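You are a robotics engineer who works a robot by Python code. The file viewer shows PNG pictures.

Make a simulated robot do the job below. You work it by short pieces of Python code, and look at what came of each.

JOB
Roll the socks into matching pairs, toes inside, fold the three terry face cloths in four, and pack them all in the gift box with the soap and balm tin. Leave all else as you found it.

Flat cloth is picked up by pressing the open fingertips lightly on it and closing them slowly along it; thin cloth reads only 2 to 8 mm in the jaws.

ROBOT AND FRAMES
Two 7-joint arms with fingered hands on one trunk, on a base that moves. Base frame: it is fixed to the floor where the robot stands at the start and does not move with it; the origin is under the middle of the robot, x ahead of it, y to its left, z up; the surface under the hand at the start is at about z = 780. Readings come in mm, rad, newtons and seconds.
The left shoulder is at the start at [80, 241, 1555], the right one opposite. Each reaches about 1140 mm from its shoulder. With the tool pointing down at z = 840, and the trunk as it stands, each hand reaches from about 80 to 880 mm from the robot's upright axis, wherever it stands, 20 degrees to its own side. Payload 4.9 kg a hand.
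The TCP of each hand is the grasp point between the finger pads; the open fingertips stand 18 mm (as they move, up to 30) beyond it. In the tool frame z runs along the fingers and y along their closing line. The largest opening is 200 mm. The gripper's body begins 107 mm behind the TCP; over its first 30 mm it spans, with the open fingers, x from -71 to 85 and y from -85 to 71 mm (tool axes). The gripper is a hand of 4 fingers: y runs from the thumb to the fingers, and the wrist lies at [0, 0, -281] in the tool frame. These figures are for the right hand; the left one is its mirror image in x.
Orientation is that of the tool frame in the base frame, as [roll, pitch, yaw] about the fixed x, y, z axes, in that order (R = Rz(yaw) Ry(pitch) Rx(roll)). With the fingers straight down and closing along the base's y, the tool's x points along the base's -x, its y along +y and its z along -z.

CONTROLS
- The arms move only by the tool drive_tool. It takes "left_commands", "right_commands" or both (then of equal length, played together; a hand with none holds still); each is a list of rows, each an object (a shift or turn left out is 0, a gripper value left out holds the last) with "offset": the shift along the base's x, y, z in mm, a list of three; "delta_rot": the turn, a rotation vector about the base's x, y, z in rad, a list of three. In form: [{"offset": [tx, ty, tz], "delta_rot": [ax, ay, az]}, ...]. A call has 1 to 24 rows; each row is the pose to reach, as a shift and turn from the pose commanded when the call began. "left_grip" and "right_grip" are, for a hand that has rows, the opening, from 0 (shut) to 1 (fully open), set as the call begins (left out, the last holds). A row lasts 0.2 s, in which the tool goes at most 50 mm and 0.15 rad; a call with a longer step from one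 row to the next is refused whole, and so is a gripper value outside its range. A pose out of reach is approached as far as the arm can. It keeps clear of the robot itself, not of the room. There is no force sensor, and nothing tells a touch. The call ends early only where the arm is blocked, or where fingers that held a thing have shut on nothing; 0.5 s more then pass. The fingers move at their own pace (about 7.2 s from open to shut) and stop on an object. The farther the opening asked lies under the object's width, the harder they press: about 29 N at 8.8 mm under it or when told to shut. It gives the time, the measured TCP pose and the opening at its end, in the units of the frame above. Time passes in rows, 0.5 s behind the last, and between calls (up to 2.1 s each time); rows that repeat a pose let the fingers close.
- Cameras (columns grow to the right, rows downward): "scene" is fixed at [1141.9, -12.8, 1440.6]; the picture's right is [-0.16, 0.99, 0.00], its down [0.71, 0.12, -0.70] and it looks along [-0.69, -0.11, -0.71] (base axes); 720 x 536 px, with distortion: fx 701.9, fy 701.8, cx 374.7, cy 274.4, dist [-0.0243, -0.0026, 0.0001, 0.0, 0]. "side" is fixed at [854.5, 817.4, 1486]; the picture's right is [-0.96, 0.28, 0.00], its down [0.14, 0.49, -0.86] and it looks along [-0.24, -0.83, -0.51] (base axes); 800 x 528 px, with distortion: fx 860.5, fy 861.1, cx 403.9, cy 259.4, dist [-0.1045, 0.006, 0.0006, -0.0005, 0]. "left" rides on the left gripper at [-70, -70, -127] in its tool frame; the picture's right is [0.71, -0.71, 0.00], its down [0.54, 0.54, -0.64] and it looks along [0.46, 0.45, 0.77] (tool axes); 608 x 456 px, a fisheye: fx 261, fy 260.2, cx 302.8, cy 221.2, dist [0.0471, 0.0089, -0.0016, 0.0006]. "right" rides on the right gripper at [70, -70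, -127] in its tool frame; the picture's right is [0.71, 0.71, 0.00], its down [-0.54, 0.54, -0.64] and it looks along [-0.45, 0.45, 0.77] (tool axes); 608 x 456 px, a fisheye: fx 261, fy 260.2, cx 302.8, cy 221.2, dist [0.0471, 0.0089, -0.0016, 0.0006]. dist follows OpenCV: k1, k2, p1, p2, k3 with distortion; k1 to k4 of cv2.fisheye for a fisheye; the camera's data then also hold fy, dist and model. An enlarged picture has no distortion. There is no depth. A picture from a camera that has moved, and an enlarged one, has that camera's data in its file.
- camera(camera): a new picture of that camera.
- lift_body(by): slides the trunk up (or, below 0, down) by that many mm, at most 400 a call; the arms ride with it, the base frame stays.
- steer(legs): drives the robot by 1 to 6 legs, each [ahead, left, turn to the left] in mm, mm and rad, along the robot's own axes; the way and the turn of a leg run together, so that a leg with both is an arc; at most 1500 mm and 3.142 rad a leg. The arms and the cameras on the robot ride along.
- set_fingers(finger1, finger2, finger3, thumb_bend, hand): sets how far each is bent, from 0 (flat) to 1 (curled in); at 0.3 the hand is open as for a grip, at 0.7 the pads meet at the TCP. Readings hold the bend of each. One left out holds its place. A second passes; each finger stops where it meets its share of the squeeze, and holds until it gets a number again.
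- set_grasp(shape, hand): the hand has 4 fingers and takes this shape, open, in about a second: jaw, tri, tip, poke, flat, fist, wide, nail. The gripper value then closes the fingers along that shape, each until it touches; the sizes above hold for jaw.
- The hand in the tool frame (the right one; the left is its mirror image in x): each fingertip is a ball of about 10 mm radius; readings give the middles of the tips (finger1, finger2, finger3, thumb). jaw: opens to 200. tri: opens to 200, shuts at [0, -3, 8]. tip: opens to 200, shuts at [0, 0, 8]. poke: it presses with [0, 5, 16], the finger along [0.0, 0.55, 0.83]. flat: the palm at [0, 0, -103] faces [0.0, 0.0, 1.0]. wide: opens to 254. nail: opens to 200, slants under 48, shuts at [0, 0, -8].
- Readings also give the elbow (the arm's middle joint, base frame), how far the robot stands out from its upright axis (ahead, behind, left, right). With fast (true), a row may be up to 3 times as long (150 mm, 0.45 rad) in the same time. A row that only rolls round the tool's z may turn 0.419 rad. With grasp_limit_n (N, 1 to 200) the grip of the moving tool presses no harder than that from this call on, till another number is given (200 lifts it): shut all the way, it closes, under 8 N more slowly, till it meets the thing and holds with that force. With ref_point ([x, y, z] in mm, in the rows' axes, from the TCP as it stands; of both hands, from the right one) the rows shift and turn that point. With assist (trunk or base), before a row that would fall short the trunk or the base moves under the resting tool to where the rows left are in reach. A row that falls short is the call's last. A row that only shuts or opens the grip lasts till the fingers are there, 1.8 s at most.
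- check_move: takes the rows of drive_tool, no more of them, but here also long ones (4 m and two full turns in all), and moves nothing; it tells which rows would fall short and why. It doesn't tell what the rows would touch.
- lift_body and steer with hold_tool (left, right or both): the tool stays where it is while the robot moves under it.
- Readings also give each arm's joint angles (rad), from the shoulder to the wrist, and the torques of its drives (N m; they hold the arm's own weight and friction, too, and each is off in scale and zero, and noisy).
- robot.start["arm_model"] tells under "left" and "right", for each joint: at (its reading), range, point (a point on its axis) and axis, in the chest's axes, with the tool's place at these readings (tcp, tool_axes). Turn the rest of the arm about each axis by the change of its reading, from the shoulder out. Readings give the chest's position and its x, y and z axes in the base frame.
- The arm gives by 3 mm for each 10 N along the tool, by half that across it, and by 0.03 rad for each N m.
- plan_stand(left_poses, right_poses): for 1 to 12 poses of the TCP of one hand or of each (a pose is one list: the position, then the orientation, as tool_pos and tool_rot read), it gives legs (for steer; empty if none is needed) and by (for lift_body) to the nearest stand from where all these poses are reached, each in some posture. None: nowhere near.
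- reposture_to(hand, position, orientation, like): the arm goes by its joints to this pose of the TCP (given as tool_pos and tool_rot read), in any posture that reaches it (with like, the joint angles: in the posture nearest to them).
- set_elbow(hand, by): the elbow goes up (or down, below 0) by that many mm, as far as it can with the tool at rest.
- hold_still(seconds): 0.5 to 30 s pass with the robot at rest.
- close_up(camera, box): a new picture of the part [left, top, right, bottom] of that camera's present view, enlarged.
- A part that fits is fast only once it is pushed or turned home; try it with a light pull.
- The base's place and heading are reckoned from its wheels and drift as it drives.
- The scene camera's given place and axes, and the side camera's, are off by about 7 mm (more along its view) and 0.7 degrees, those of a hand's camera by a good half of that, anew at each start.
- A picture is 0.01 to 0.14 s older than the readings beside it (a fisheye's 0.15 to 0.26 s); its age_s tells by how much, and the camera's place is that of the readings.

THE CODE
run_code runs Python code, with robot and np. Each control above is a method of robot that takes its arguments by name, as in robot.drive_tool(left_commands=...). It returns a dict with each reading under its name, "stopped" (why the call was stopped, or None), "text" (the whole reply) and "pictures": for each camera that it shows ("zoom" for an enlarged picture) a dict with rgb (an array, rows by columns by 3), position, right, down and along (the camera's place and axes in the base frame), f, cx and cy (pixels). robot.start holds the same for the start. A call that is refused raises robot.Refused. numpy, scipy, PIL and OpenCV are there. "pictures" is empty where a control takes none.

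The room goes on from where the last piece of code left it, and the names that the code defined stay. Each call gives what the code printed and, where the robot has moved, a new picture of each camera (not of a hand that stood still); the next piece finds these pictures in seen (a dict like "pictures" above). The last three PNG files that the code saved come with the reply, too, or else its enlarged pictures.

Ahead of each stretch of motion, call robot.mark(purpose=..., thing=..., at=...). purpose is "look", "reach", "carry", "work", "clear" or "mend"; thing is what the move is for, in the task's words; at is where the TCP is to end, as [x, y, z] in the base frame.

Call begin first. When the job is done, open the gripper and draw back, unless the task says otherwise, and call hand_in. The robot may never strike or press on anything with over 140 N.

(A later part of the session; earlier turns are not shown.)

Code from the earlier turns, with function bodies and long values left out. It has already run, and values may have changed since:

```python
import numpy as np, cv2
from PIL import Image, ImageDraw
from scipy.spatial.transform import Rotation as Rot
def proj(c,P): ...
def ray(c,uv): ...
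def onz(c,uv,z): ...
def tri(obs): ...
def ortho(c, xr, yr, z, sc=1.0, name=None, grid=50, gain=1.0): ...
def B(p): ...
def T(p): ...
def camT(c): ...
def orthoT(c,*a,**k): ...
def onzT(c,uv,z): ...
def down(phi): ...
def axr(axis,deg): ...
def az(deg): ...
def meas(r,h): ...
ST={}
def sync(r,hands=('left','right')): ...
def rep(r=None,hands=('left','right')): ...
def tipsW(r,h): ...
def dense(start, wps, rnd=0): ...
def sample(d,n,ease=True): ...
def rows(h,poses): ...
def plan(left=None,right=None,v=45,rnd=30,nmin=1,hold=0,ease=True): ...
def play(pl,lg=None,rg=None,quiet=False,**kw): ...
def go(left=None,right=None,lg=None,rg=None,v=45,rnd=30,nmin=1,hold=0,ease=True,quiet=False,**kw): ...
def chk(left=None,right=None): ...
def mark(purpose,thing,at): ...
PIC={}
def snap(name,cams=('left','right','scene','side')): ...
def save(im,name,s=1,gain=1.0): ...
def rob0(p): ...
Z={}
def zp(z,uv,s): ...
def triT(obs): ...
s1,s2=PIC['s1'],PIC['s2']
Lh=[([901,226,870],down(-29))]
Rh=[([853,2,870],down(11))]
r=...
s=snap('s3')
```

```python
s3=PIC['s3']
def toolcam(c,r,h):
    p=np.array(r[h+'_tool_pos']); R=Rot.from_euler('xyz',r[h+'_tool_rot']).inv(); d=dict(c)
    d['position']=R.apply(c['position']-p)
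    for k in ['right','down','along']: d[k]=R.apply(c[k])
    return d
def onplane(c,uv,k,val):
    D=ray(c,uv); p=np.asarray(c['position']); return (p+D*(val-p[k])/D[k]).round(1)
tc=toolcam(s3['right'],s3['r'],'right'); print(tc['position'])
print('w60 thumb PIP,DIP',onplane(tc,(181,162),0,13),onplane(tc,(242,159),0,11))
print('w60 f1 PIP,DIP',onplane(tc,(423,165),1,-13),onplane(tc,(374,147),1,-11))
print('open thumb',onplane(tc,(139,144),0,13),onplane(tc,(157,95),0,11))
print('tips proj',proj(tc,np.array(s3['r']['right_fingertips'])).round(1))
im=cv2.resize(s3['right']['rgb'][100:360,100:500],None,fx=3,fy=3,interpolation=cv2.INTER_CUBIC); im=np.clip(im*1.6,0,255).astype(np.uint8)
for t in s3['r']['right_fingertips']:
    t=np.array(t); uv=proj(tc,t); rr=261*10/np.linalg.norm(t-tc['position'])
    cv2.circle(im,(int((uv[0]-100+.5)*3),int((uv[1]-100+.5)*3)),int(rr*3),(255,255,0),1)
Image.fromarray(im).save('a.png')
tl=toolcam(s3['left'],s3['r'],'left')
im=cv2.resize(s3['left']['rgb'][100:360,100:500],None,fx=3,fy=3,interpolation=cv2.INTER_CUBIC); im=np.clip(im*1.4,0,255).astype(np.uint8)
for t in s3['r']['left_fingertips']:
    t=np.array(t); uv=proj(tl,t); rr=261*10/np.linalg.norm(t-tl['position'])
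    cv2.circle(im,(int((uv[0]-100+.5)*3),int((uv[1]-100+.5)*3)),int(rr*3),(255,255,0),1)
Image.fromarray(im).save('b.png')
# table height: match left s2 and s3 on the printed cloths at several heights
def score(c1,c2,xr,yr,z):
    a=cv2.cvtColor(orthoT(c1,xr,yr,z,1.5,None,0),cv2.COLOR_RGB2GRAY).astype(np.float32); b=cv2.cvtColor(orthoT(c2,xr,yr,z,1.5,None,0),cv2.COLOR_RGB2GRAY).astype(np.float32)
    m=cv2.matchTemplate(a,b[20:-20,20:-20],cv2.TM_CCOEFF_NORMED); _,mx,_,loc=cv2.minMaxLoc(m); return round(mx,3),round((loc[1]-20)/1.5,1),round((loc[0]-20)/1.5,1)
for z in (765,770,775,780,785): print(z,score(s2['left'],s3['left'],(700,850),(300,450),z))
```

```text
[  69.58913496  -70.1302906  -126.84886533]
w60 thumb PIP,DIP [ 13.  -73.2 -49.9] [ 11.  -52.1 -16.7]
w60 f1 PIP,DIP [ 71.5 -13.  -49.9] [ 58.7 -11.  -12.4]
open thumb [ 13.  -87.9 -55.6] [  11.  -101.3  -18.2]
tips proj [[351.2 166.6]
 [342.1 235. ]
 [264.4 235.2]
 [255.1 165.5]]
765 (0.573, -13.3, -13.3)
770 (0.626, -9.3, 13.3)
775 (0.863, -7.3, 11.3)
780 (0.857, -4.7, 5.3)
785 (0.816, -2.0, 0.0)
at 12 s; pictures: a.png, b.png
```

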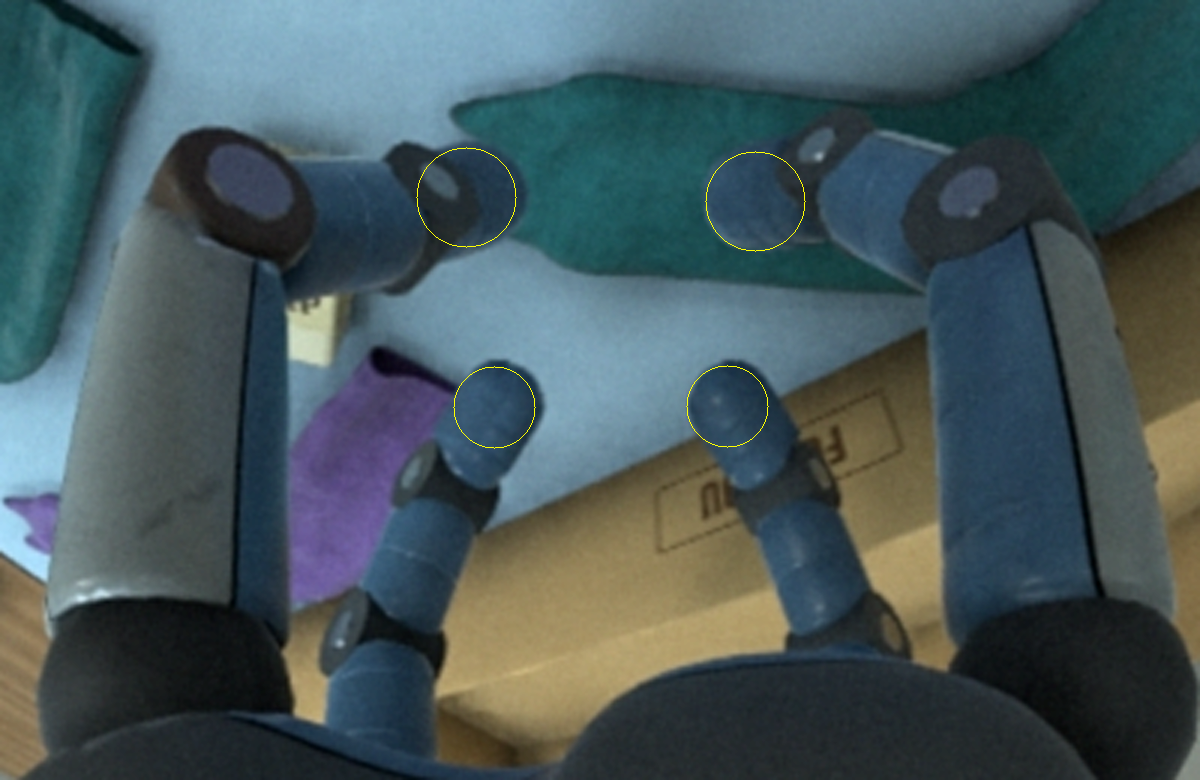

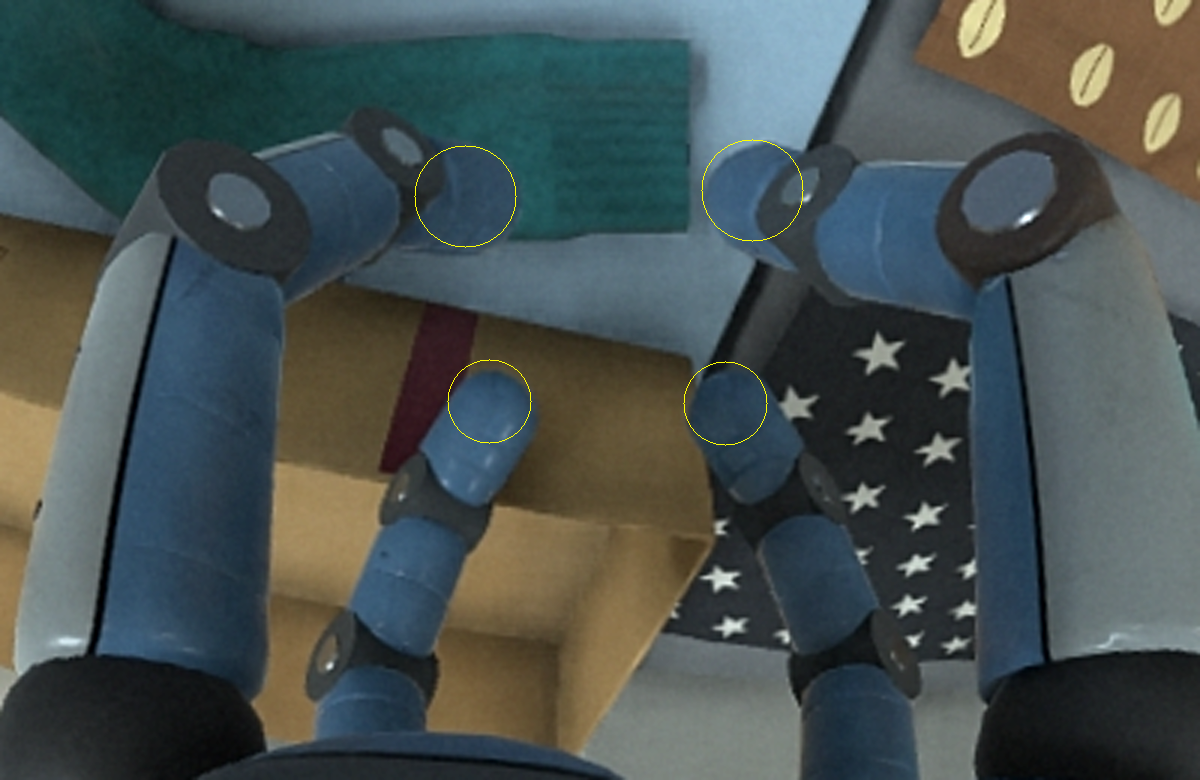

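```python
def tq(r,h): return np.round(r[h+'_joint torques'],1)
r0=ST['r']
r=go([([890,224,835],down(-40)),([890,224,802],down(-40))],[([850,0,835],down(11)),([850,0,802],down(11))],v=14,rnd=15)
for h in ('left','right'): print(h,tipsW(r,h),r[h+'_fingertips'],tq(r0,h),tq(r,h))
```

```text
left pos [888.8 223.7 802.4] err [-1.2 -0.3  0.4] roterr 0.2 y [ 0.77 -0.64  0.  ] z [-0. -0. -1.] w 58.5 jaw q [ 0.82  0.96 -1.97  1.36  0.98 -1.12  0.1 ]
right pos [ 8.485e+02 -6.000e-01  8.020e+02] err [-1.5 -0.6  0. ] roterr 0.2 y [ 0.98  0.19 -0.  ] z [-0. -0. -1.] w 59.8 jaw q [ 0.36  0.81 -1.74  1.29  0.84 -1.25  0.92]
t 14.2 stopped None base [257. -16.] 0.0 chest z 1554.0
left [[863.9 194.  795.2]
 [918.1 198.6 794.3]
 [913.9 253.8 793.9]
 [857.9 249.  794.3]] [[-38.7, -0.1, 7.3], [-0.5, 38.6, 8.2], [39.2, 0.0, 8.4], [-0.3, -39.9, 8.0]] [-2.1 25.9 11.3  6.8  0.2 -0.2  0.4] [-2.  25.7 10.5  6.6  0.3 -0.2  0.4]
right [[841.5  37.8 793.7]
 [886.8   6.8 793.6]
 [855.8 -39.  794. ]
 [809.4  -8.4 794. ]] [[39.0, 0.5, 8.3], [0.0, 39.1, 8.3], [-39.1, -0.1, 8.0], [-0.2, -39.8, 8.1]] [-1.4 24.2  9.  11.8  0.  -0.2  0.1] [-1.3 24.3  8.4 11.7 -0.  -0.1  0.1]
at 14 s; pictures: scene, right, left, side
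```

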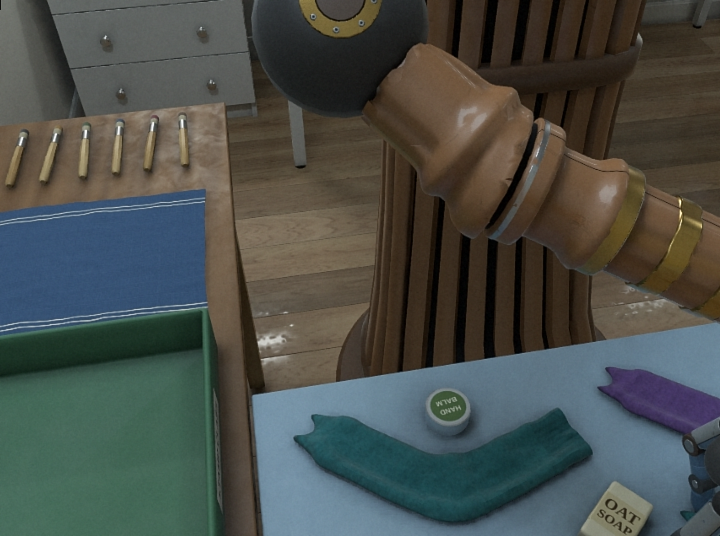

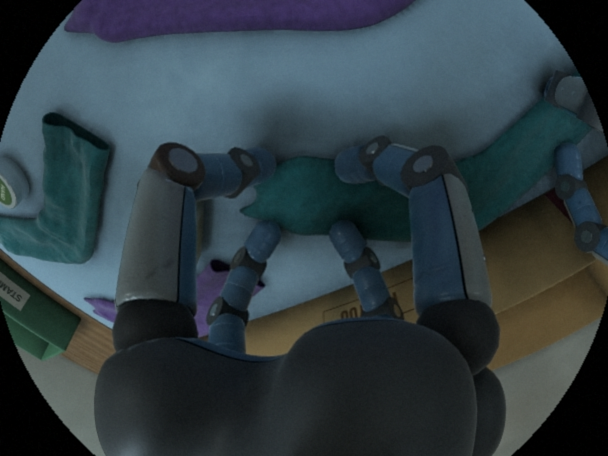

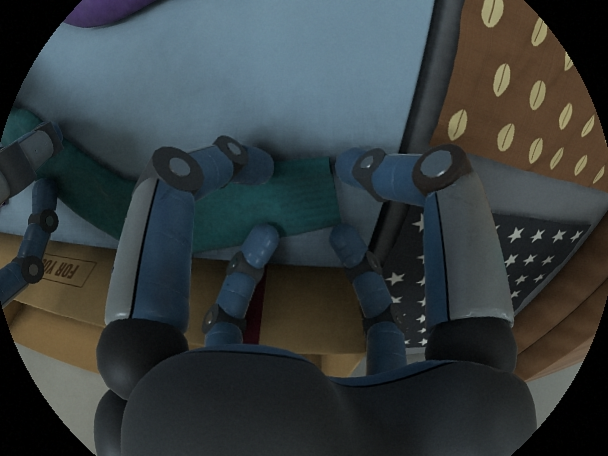

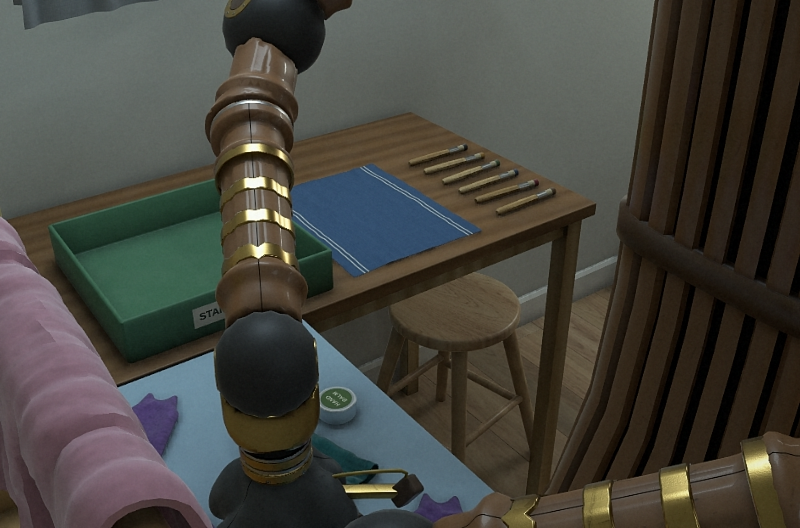

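```python
mark('reach','teal sock',[850,0,799])
pl={'left':[(np.array([890,224,799.]),down(-40))]*11,'right':[(np.array([850,0,799.]),down(11))]*11}
r0=ST['r']
r=play(pl,lg=0,rg=0,grasp_limit_n=10)
for h in ('left','right'): print(h,r[h+'_fingertips'],tq(r0,h),tq(r,h))
```

```text
left pos [888.6 222.4 801.7] err [-1.4 -1.6  2.7] roterr 0.5 y [ 0.77 -0.64  0.01] z [ 0.   -0.01 -1.  ] w 0.4 jaw q [ 0.82  0.96 -1.96  1.35  0.99 -1.12  0.1 ]
right pos [8.486e+02 7.000e-01 8.020e+02] err [-1.4  0.7  3. ] roterr 0.2 y [ 0.98  0.19 -0.  ] z [-0.  0. -1.] w 2.7 jaw q [ 0.36  0.8  -1.74  1.28  0.84 -1.25  0.92]
t 16.8 stopped None base [256. -16.] 0.0 chest z 1554.1
left [[-14.2, 1.4, 10.1], [0.0, 14.3, 8.7], [12.5, 1.6, 9.6], [0.3, -12.7, 10.0]] [-2.  25.7 10.5  6.6  0.3 -0.2  0.4] [-1.2 24.5  8.7  4.4 -0.1 -0.4  0.3]
right [[11.7, 1.2, 10.5], [-0.1, 14.7, 9.4], [-14.6, 1.1, 10.1], [0.0, -14.4, 10.1]] [-1.3 24.3  8.4 11.7 -0.  -0.1  0.1] [-0.6 22.2  6.8  9.  -0.1 -0.5  0.1]
at 17 s; pictures: scene, right, left, side
```

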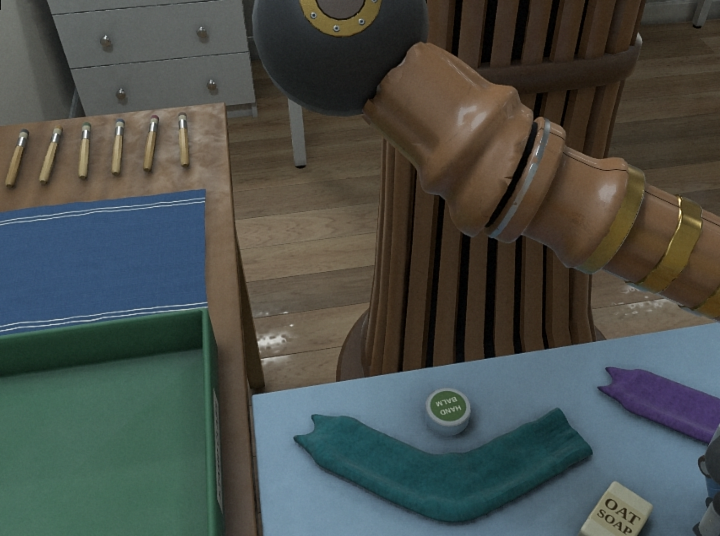

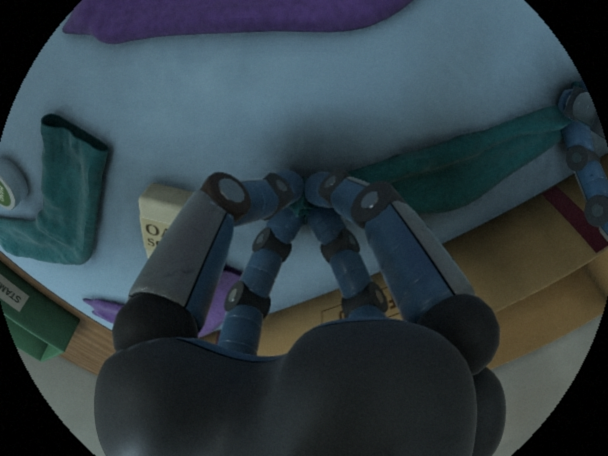

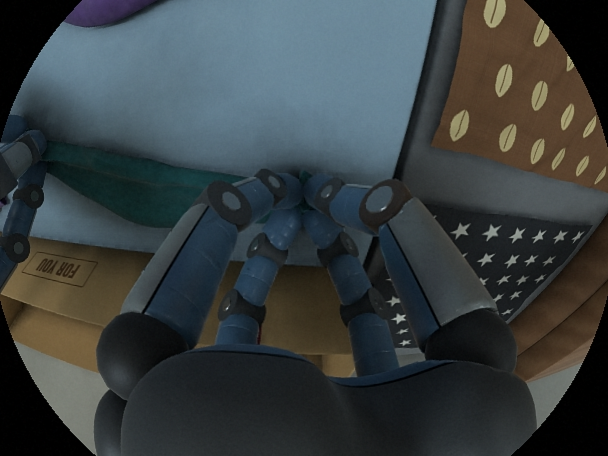

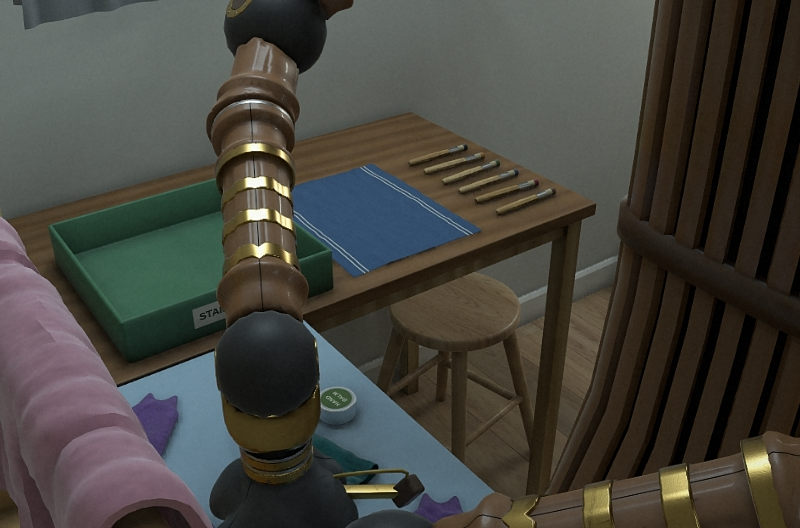

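```python
mark('carry','teal sock',[712,-345,880])
r=go([([885,220,870],None),([850,150,900],None),([745,-122,885],down(-40))],[([846,3,870],None),([811,-66,900],None),([706,-338,885],down(11))],v=35,rnd=50)
s=snap('s4'); s['r']=r
```

```text
left pos [ 744.  -123.7  885.9] err [-1.  -1.7  0.9] roterr 0.2 y [ 0.77 -0.64  0.  ] z [ 0. -0. -1.] w 0.3 jaw q [ 0.29  0.84 -1.78  1.61  0.83 -1.44  0.76]
right pos [ 704.8 -339.4  885.2] err [-1.2 -1.4  0.2] roterr 0.1 y [0.98 0.19 0.  ] z [ 0.  0. -1.] w 2.0 jaw q [ 1.34  1.12 -2.26  1.99  0.83 -1.22  0.77]
t 20.8 stopped None base [256. -16.] 0.0 chest z 1554.7
at 21 s; pictures: scene, right, left, side
```

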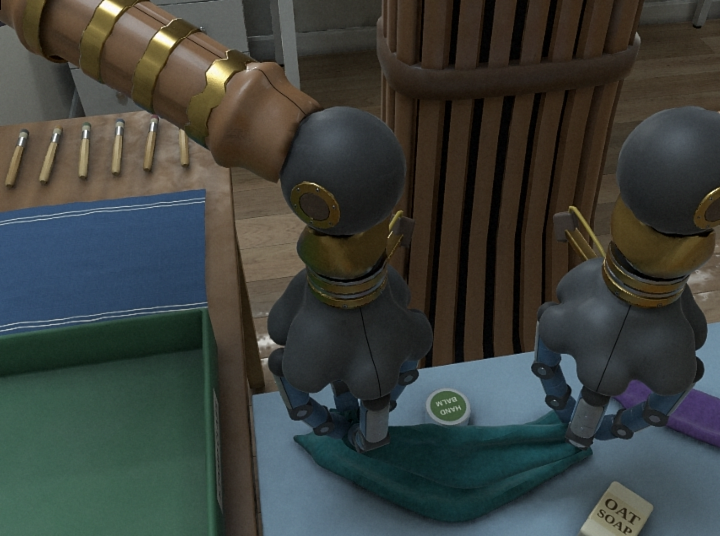

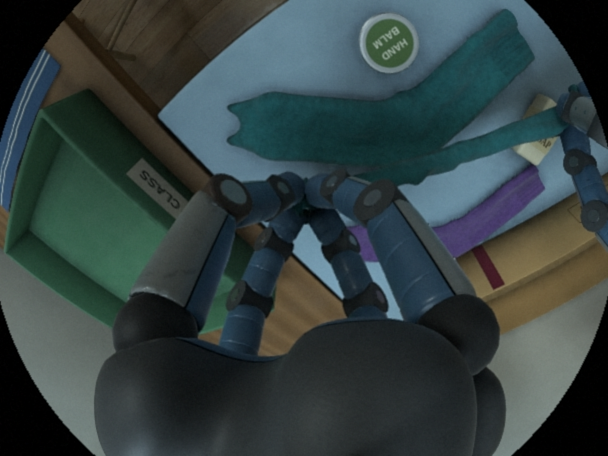

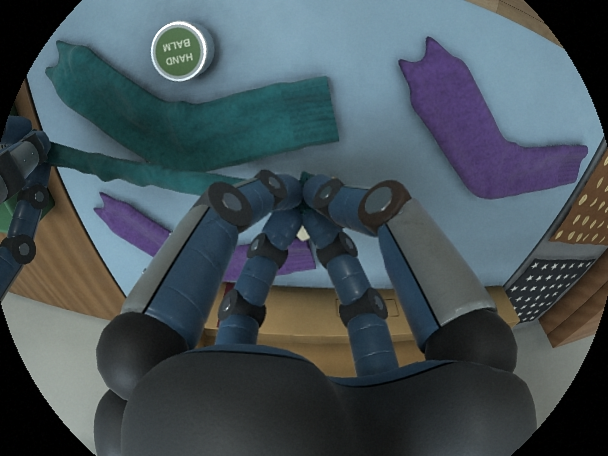

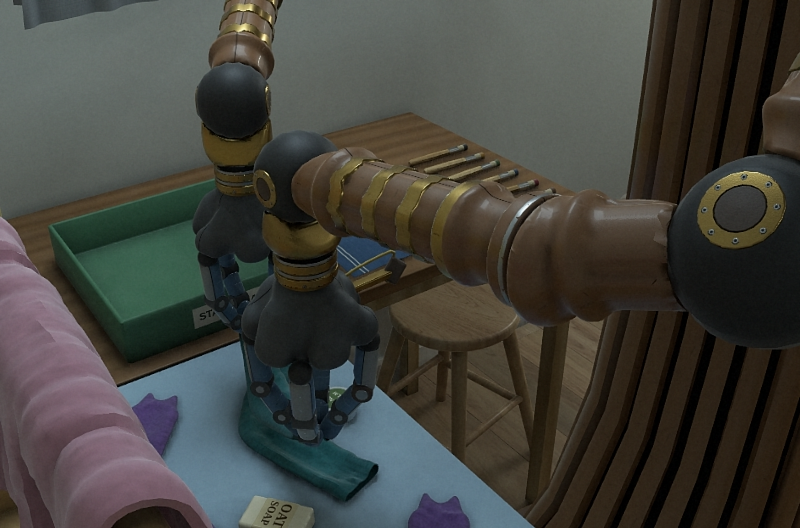

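```python
def zoom(cam,box,name=None,s=1.3,gain=1.5):
    z=robot.close_up(camera=cam,box=[int(b) for b in box])['pictures']['zoom']
    if name: save(z,name,s,gain)
    return z
def zoomAt(cam,P,rad,name=None,s=1.3,gain=1.5,c=None):
    c=c or robot.camera(camera=cam)['pictures'][cam]; P=B(P); uv=proj(c,P); k=c['f']*rad/np.linalg.norm(P-c['position']); H,W=c['rgb'].shape[:2]
    return zoom(cam,[max(0,uv[0]-k),max(0,uv[1]-k),min(W,uv[0]+k),min(H,uv[1]+k)],name,s,gain)
zoom('scene',[280,370,610,536],'a.png',1.5)
s=PIC['s4']
orthoT(s['left'],(580,900),(-450,50),785,2.2,'b.png',50,1.3)
orthoT(s['right'],(580,900),(-450,50),785,2.2,'c.png',50,1.3)
```

```text
at 21 s; pictures: a.png, b.png, c.png
```

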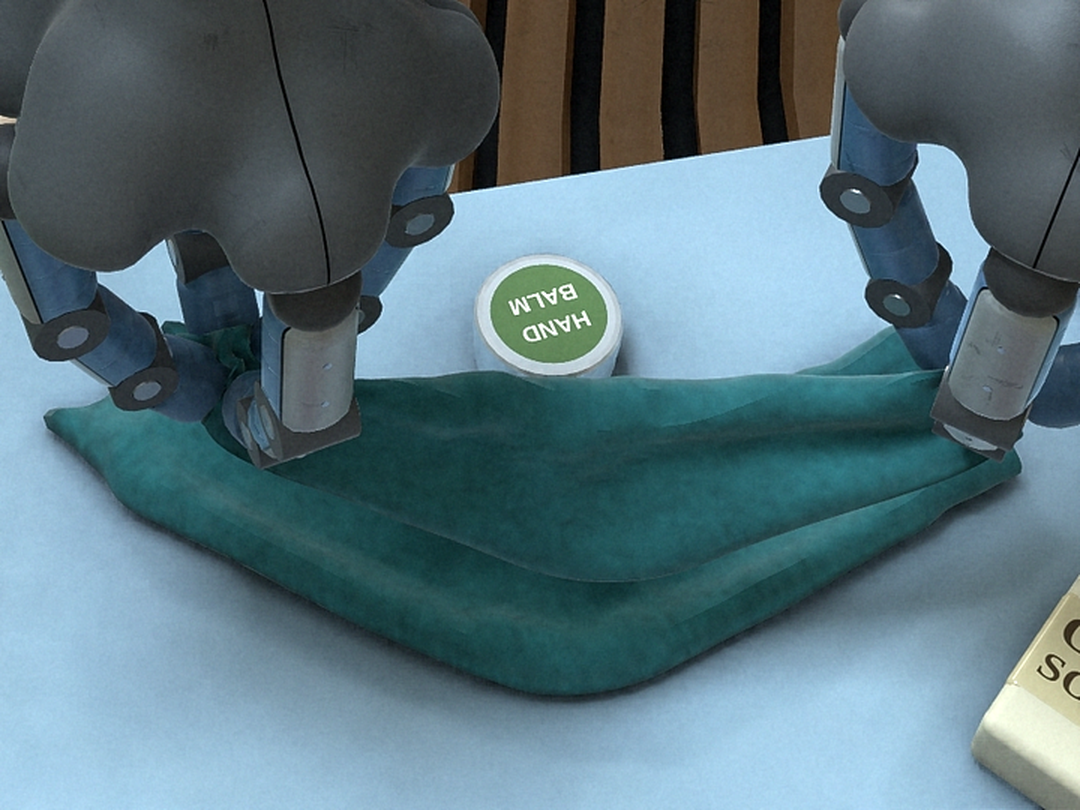

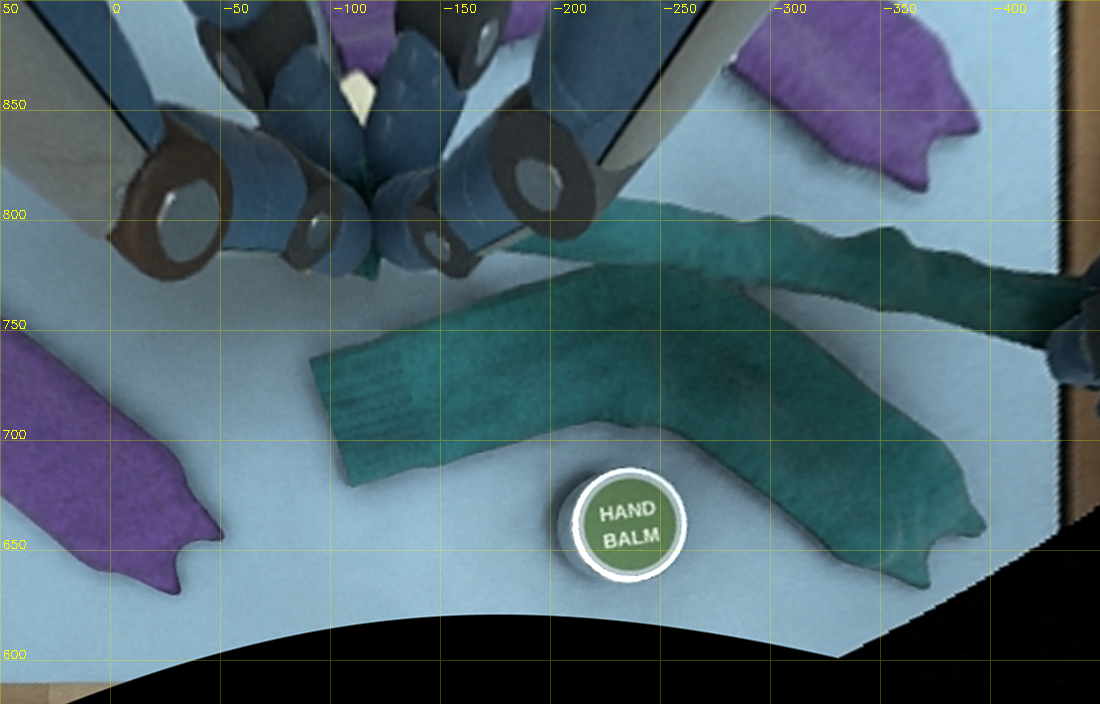

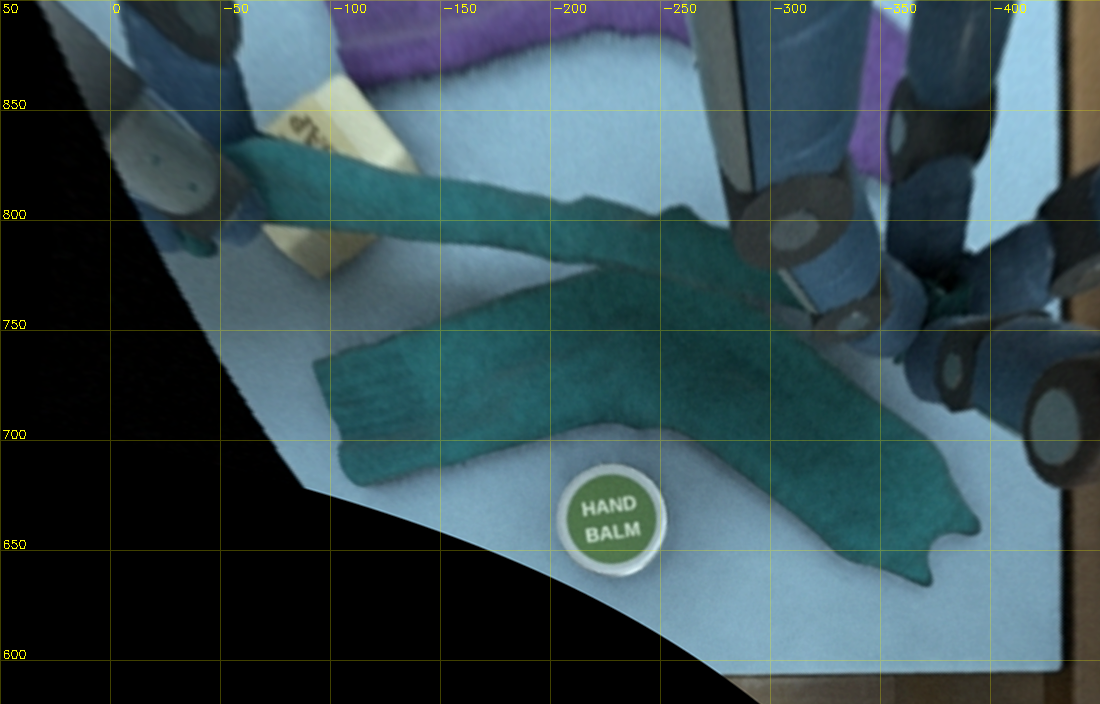

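```python
mark('carry','teal sock',[676,-342,816])
r=go([([782,-129,866],None),([760,-128,845],None),([713,-124,816],None)],[([746,-343,866],None),([724,-342,845],None),([676,-342,816],None)],v=18,rnd=15)
zoom('scene',[280,370,610,536],'a.png',1.5)
```

```text
left pos [ 712.5 -124.7  817.2] err [-0.5 -0.7  1.2] roterr 0.2 y [ 0.77 -0.64  0.  ] z [ 0. -0. -1.] w 0.3 jaw q [ 0.27  0.77 -1.85  1.51  0.75 -1.33  0.77]
right pos [ 675.2 -342.9  815.9] err [-0.8 -0.9 -0.1] roterr 0.2 y [0.98 0.19 0.  ] z [ 0.  0. -1.] w 2.0 jaw q [ 1.37  1.04 -2.37  1.89  0.73 -1.12  0.76]
t 23.7 stopped None base [256. -16.] 0.0 chest z 1554.4
at 24 s; pictures: scene, right, left, side, a.png
```

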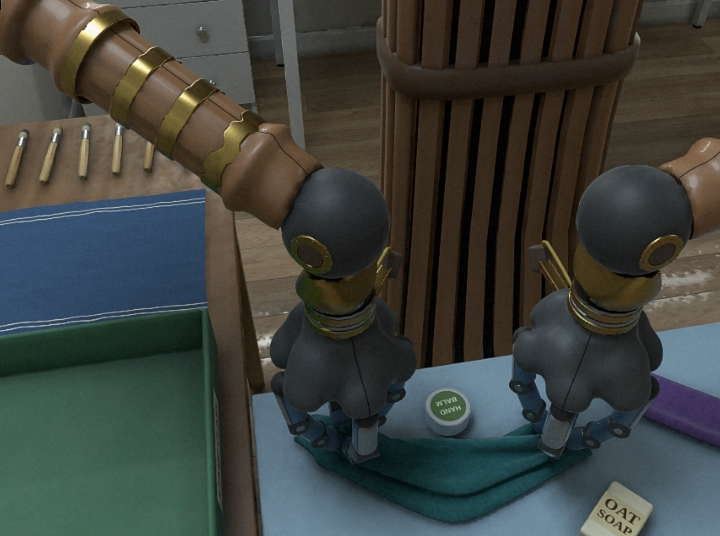

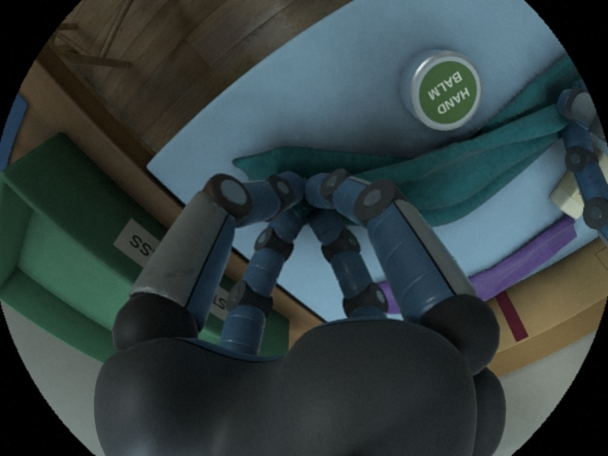

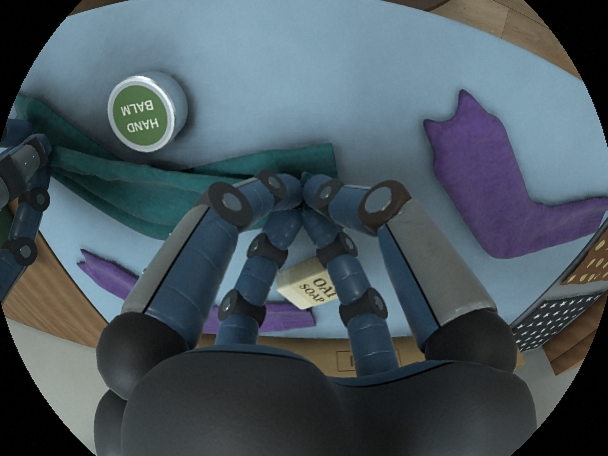

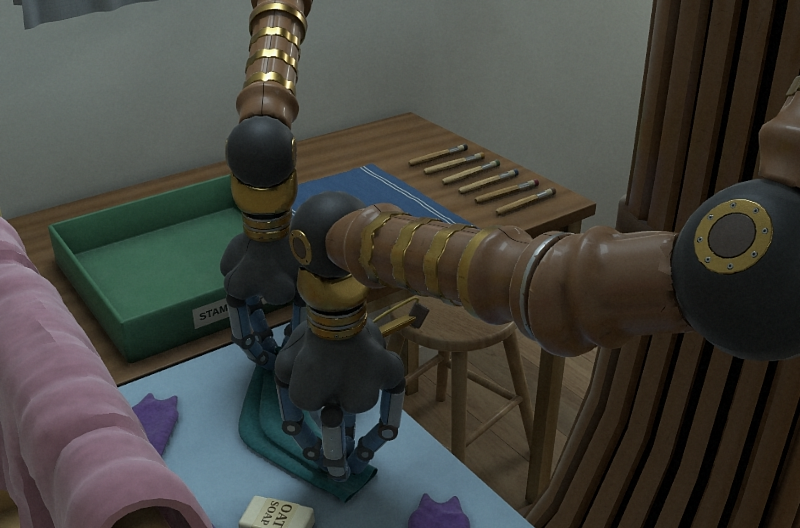

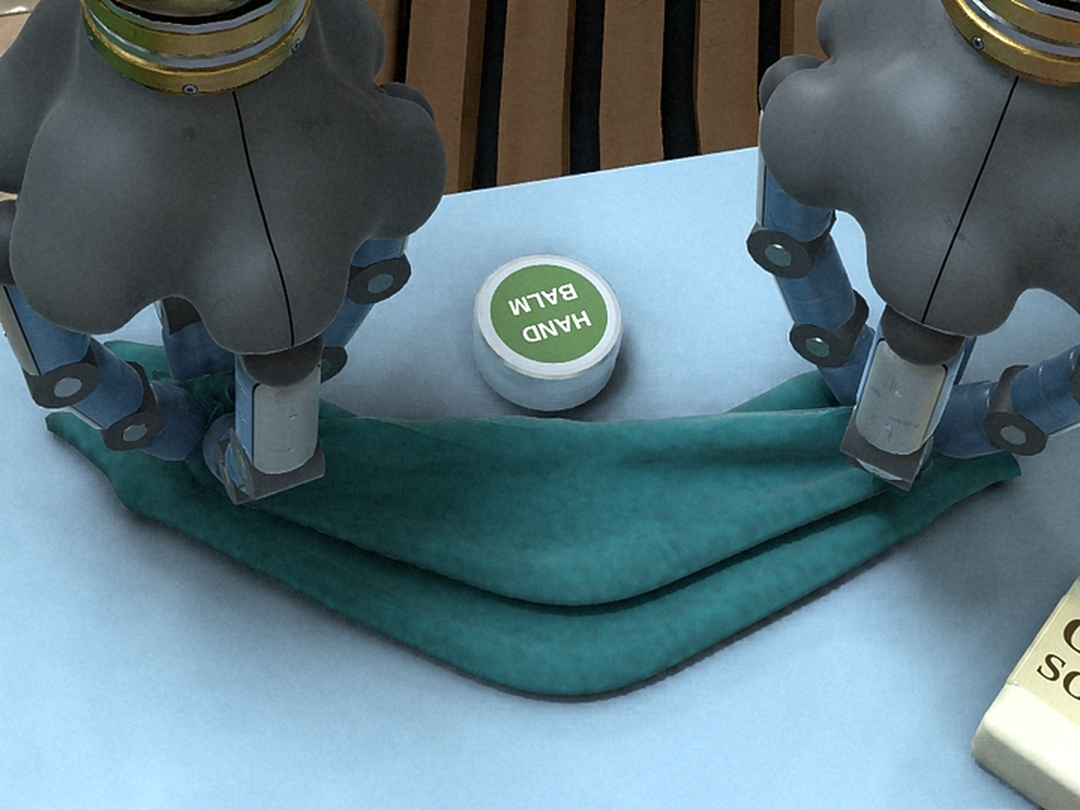

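```python
mark('clear','teal sock',[680,-342,870])
a=plan([([717,-124,814],None)],[([680,-342,814],None)],nmin=2,hold=8)
r=play(a,lg=0.32,rg=0.32,quiet=True)
r=go([([717,-120,875],None)],[([680,-346,875],None)],v=25)
zoom('scene',[280,370,610,536],'a.png',1.5)
s=snap('s5'); s['r']=r
```

```text
left pos [ 717.  -120.1  875.4] err [-0.  -0.1  0.4] roterr 0.2 y [ 0.77 -0.64  0.  ] z [ 0. -0. -1.] w 63.6 jaw q [ 0.31  0.82 -1.83  1.65  0.79 -1.43  0.8 ]
right pos [ 679.6 -346.4  875.4] err [-0.4 -0.4  0.4] roterr 0.1 y [0.98 0.19 0.  ] z [ 0.  0. -1.] w 65.8 jaw q [ 1.38  1.12 -2.32  2.02  0.78 -1.19  0.78]
t 27.5 stopped None base [257. -16.] 0.0 chest z 1555.4
at 28 s; pictures: scene, right, left, side, a.png
```

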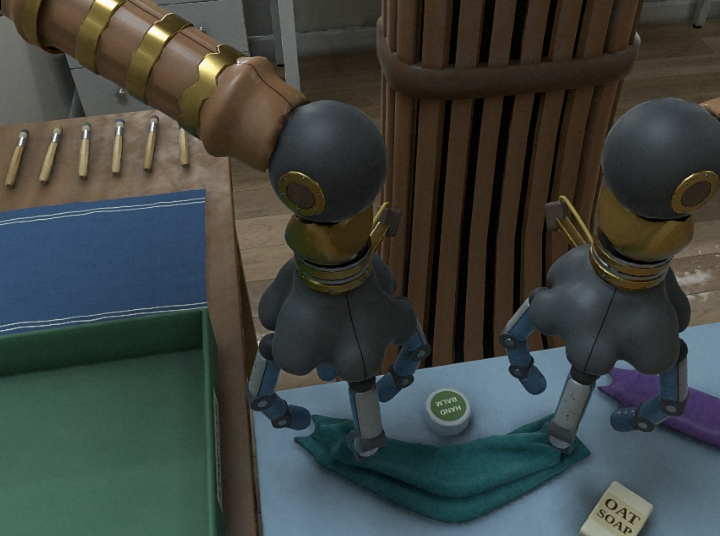

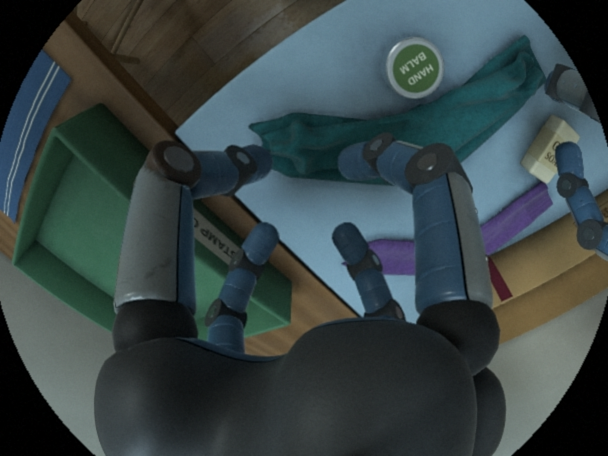

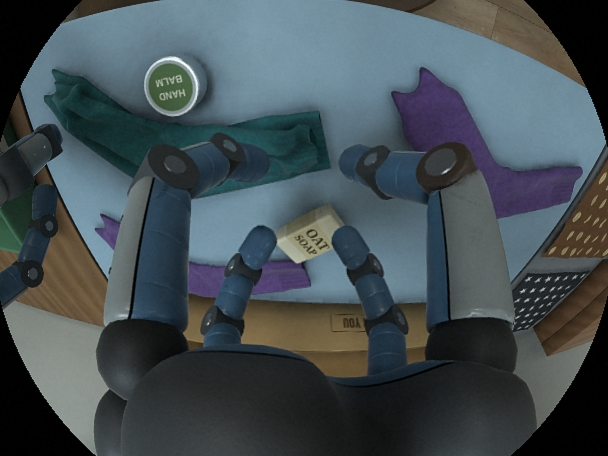

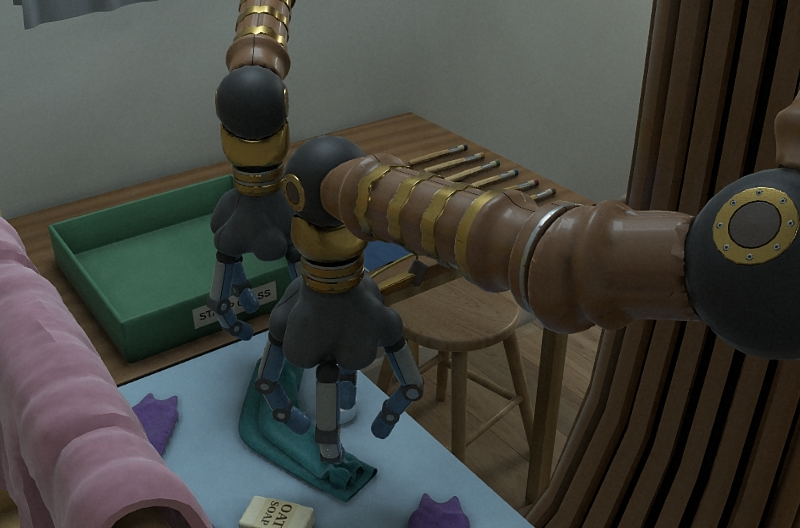

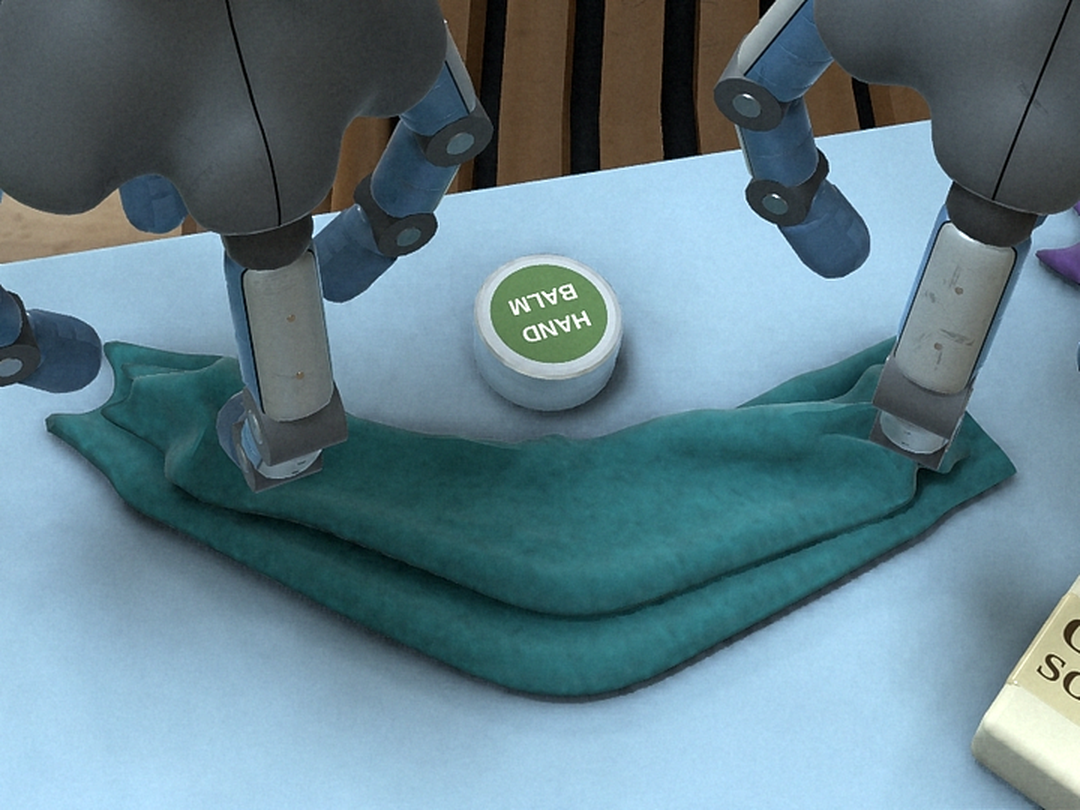

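```python
zoomAt('right',[680,-335,795],75,'a.png',1.4,1.8)
zoomAt('left',[715,-135,795],75,'b.png',1.4,1.6)
zoomAt('left',[680,-335,795],90,'c.png',1.4,1.6)
```

```text
at 28 s; pictures: a.png, b.png, c.png
```

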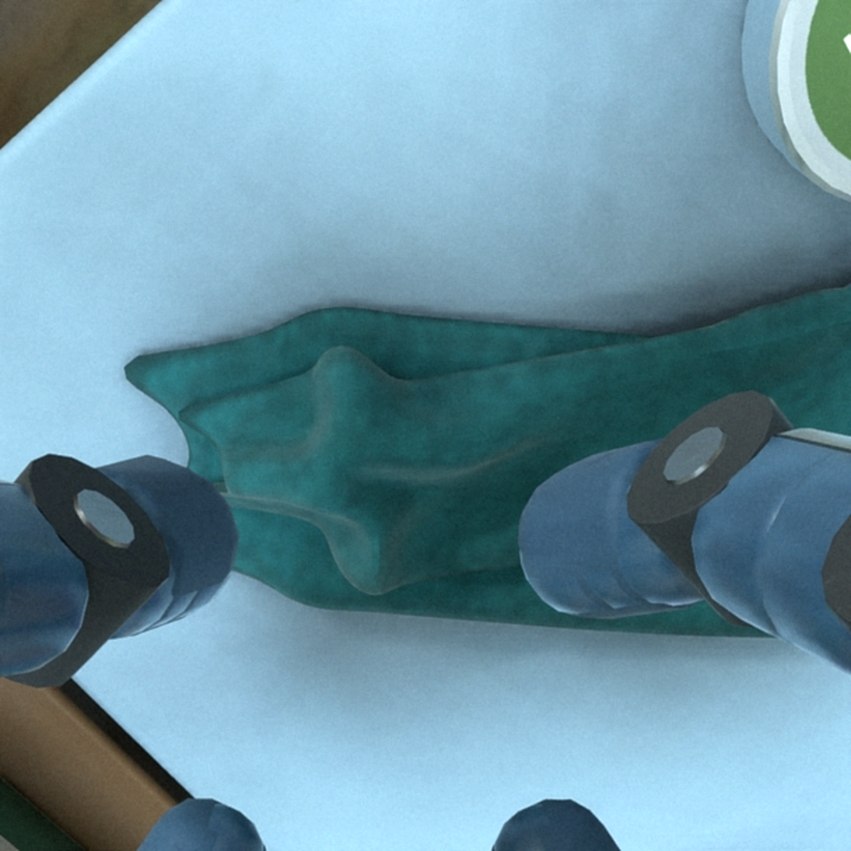

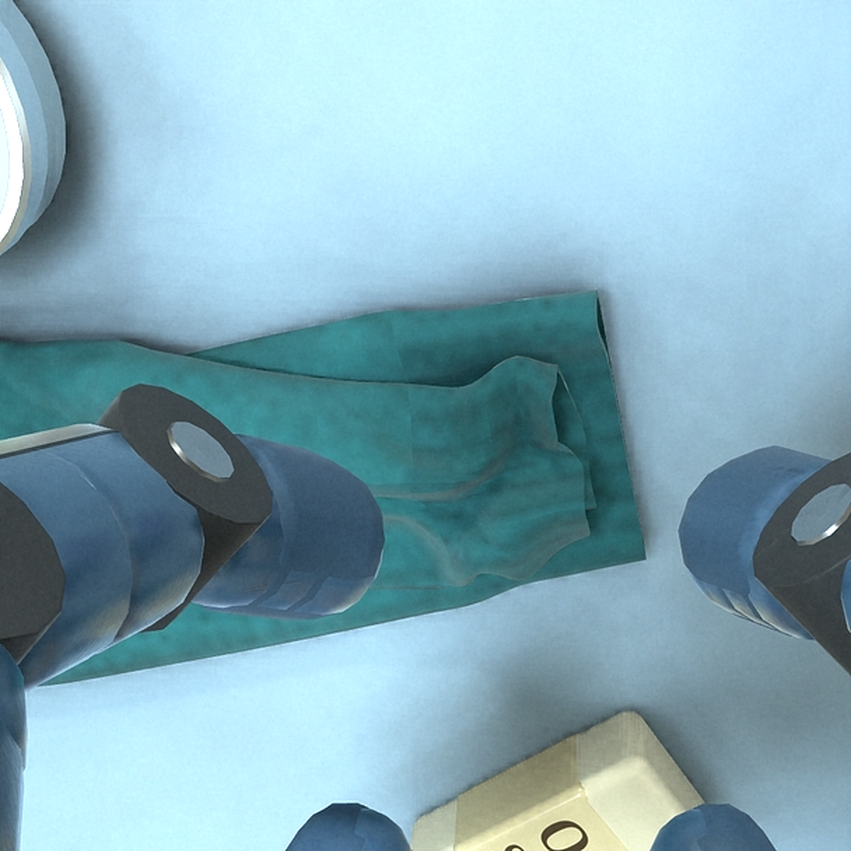

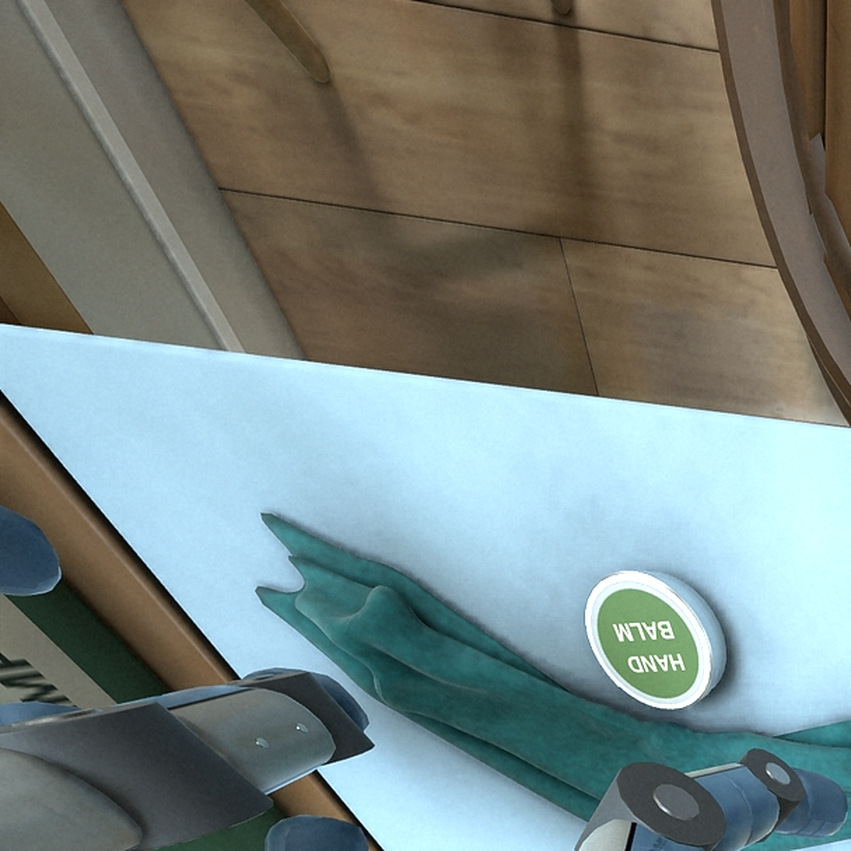

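```python
def tilt(d,deg): return axr(np.cross([0,0,1.],az(d)),deg)
def SP(O,d,x,z,t,phi,y=0):
    p=np.array([O[0],O[1],0.])+x*az(d)+y*az(d+90); p[2]=z
    return (p,tilt(d,t)*down(phi))
O1=(646.5,-383); d1=55.5
def chk2(h,ws):
    r=robot.check_move(**{h+'_commands':rows(h,ws)}); print(h,[l for l in r['text'].split('\n') if 'fingertips' not in l])
chk2('right',[SP(O1,d1,10,802,0,11),SP(O1,d1,55,835,20,11),SP(O1,d1,86,824,45,11)])
chk2('right',[SP(O1,d1,60,810,-45,56),SP(O1,d1,110,835,0,56),SP(O1,d1,140,824,55,56)])
O2=(745,-240); d2=106
chk2('right',[SP(O2,d2,40,810,-45,106),SP(O2,d2,80,835,0,106),SP(O2,d2,120,824,55,106)])
```

```text
right ['right hand would fall short: row 3 (row 3: the arm would meet the other arm; short by 13.0 mm and 0.175 rad; the last pose is in reach with the trunk moved by -100.0 mm; with assist the robot looks for a place from which the rows are in reach)']
right ['right hand would fall short: row 3 (row 3: the arm would meet the other arm; short by 16.0 mm and 0.489 rad; another posture of the arm reaches the last pose; with assist the robot looks for a place from which the rows are in reach)']
right ['right hand would fall short: row 2, 3 (row 2: the arm would meet the other arm; short by 7.0 mm and 0.122 rad; another posture of the arm reaches the last pose; with assist the robot looks for a place from which the rows are in reach)']
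at 28 s; pictures: scene, side
```

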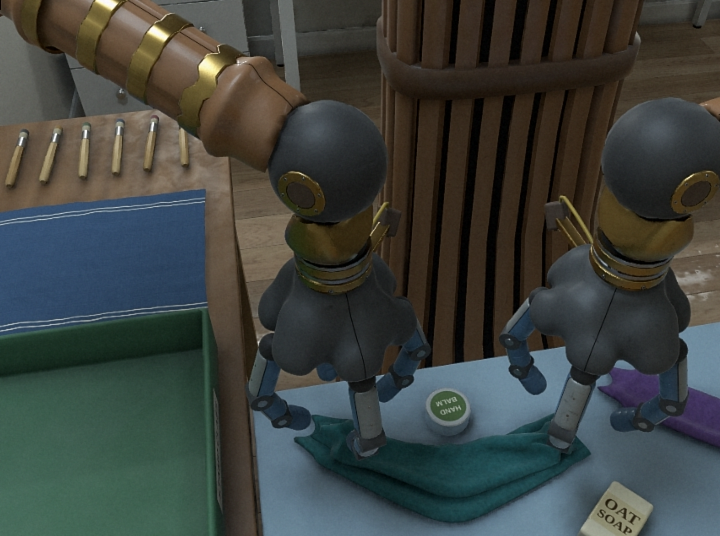

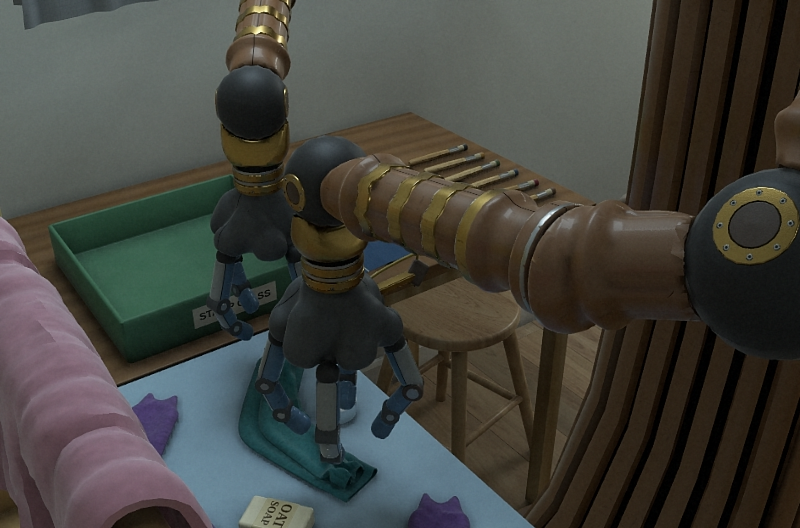

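```python
s=PIC['s5']
orthoT(s['right'],(500,900),(-600,-150),780,2.2,'a.png',50,1.5)
print(triT([(PIC['s4']['right'],(89,89)),(s['right'],(102,104))]))
print(triT([(PIC['s4']['right'],(43,111)),(s['right'],(57,127))]))
```

```text
(array([ 520. , -475.4,  777.9]), array([0., 0.]))
(array([ 511.6, -491.2,  827.8]), array([1., 1.]))
at 28 s; pictures: a.png
```

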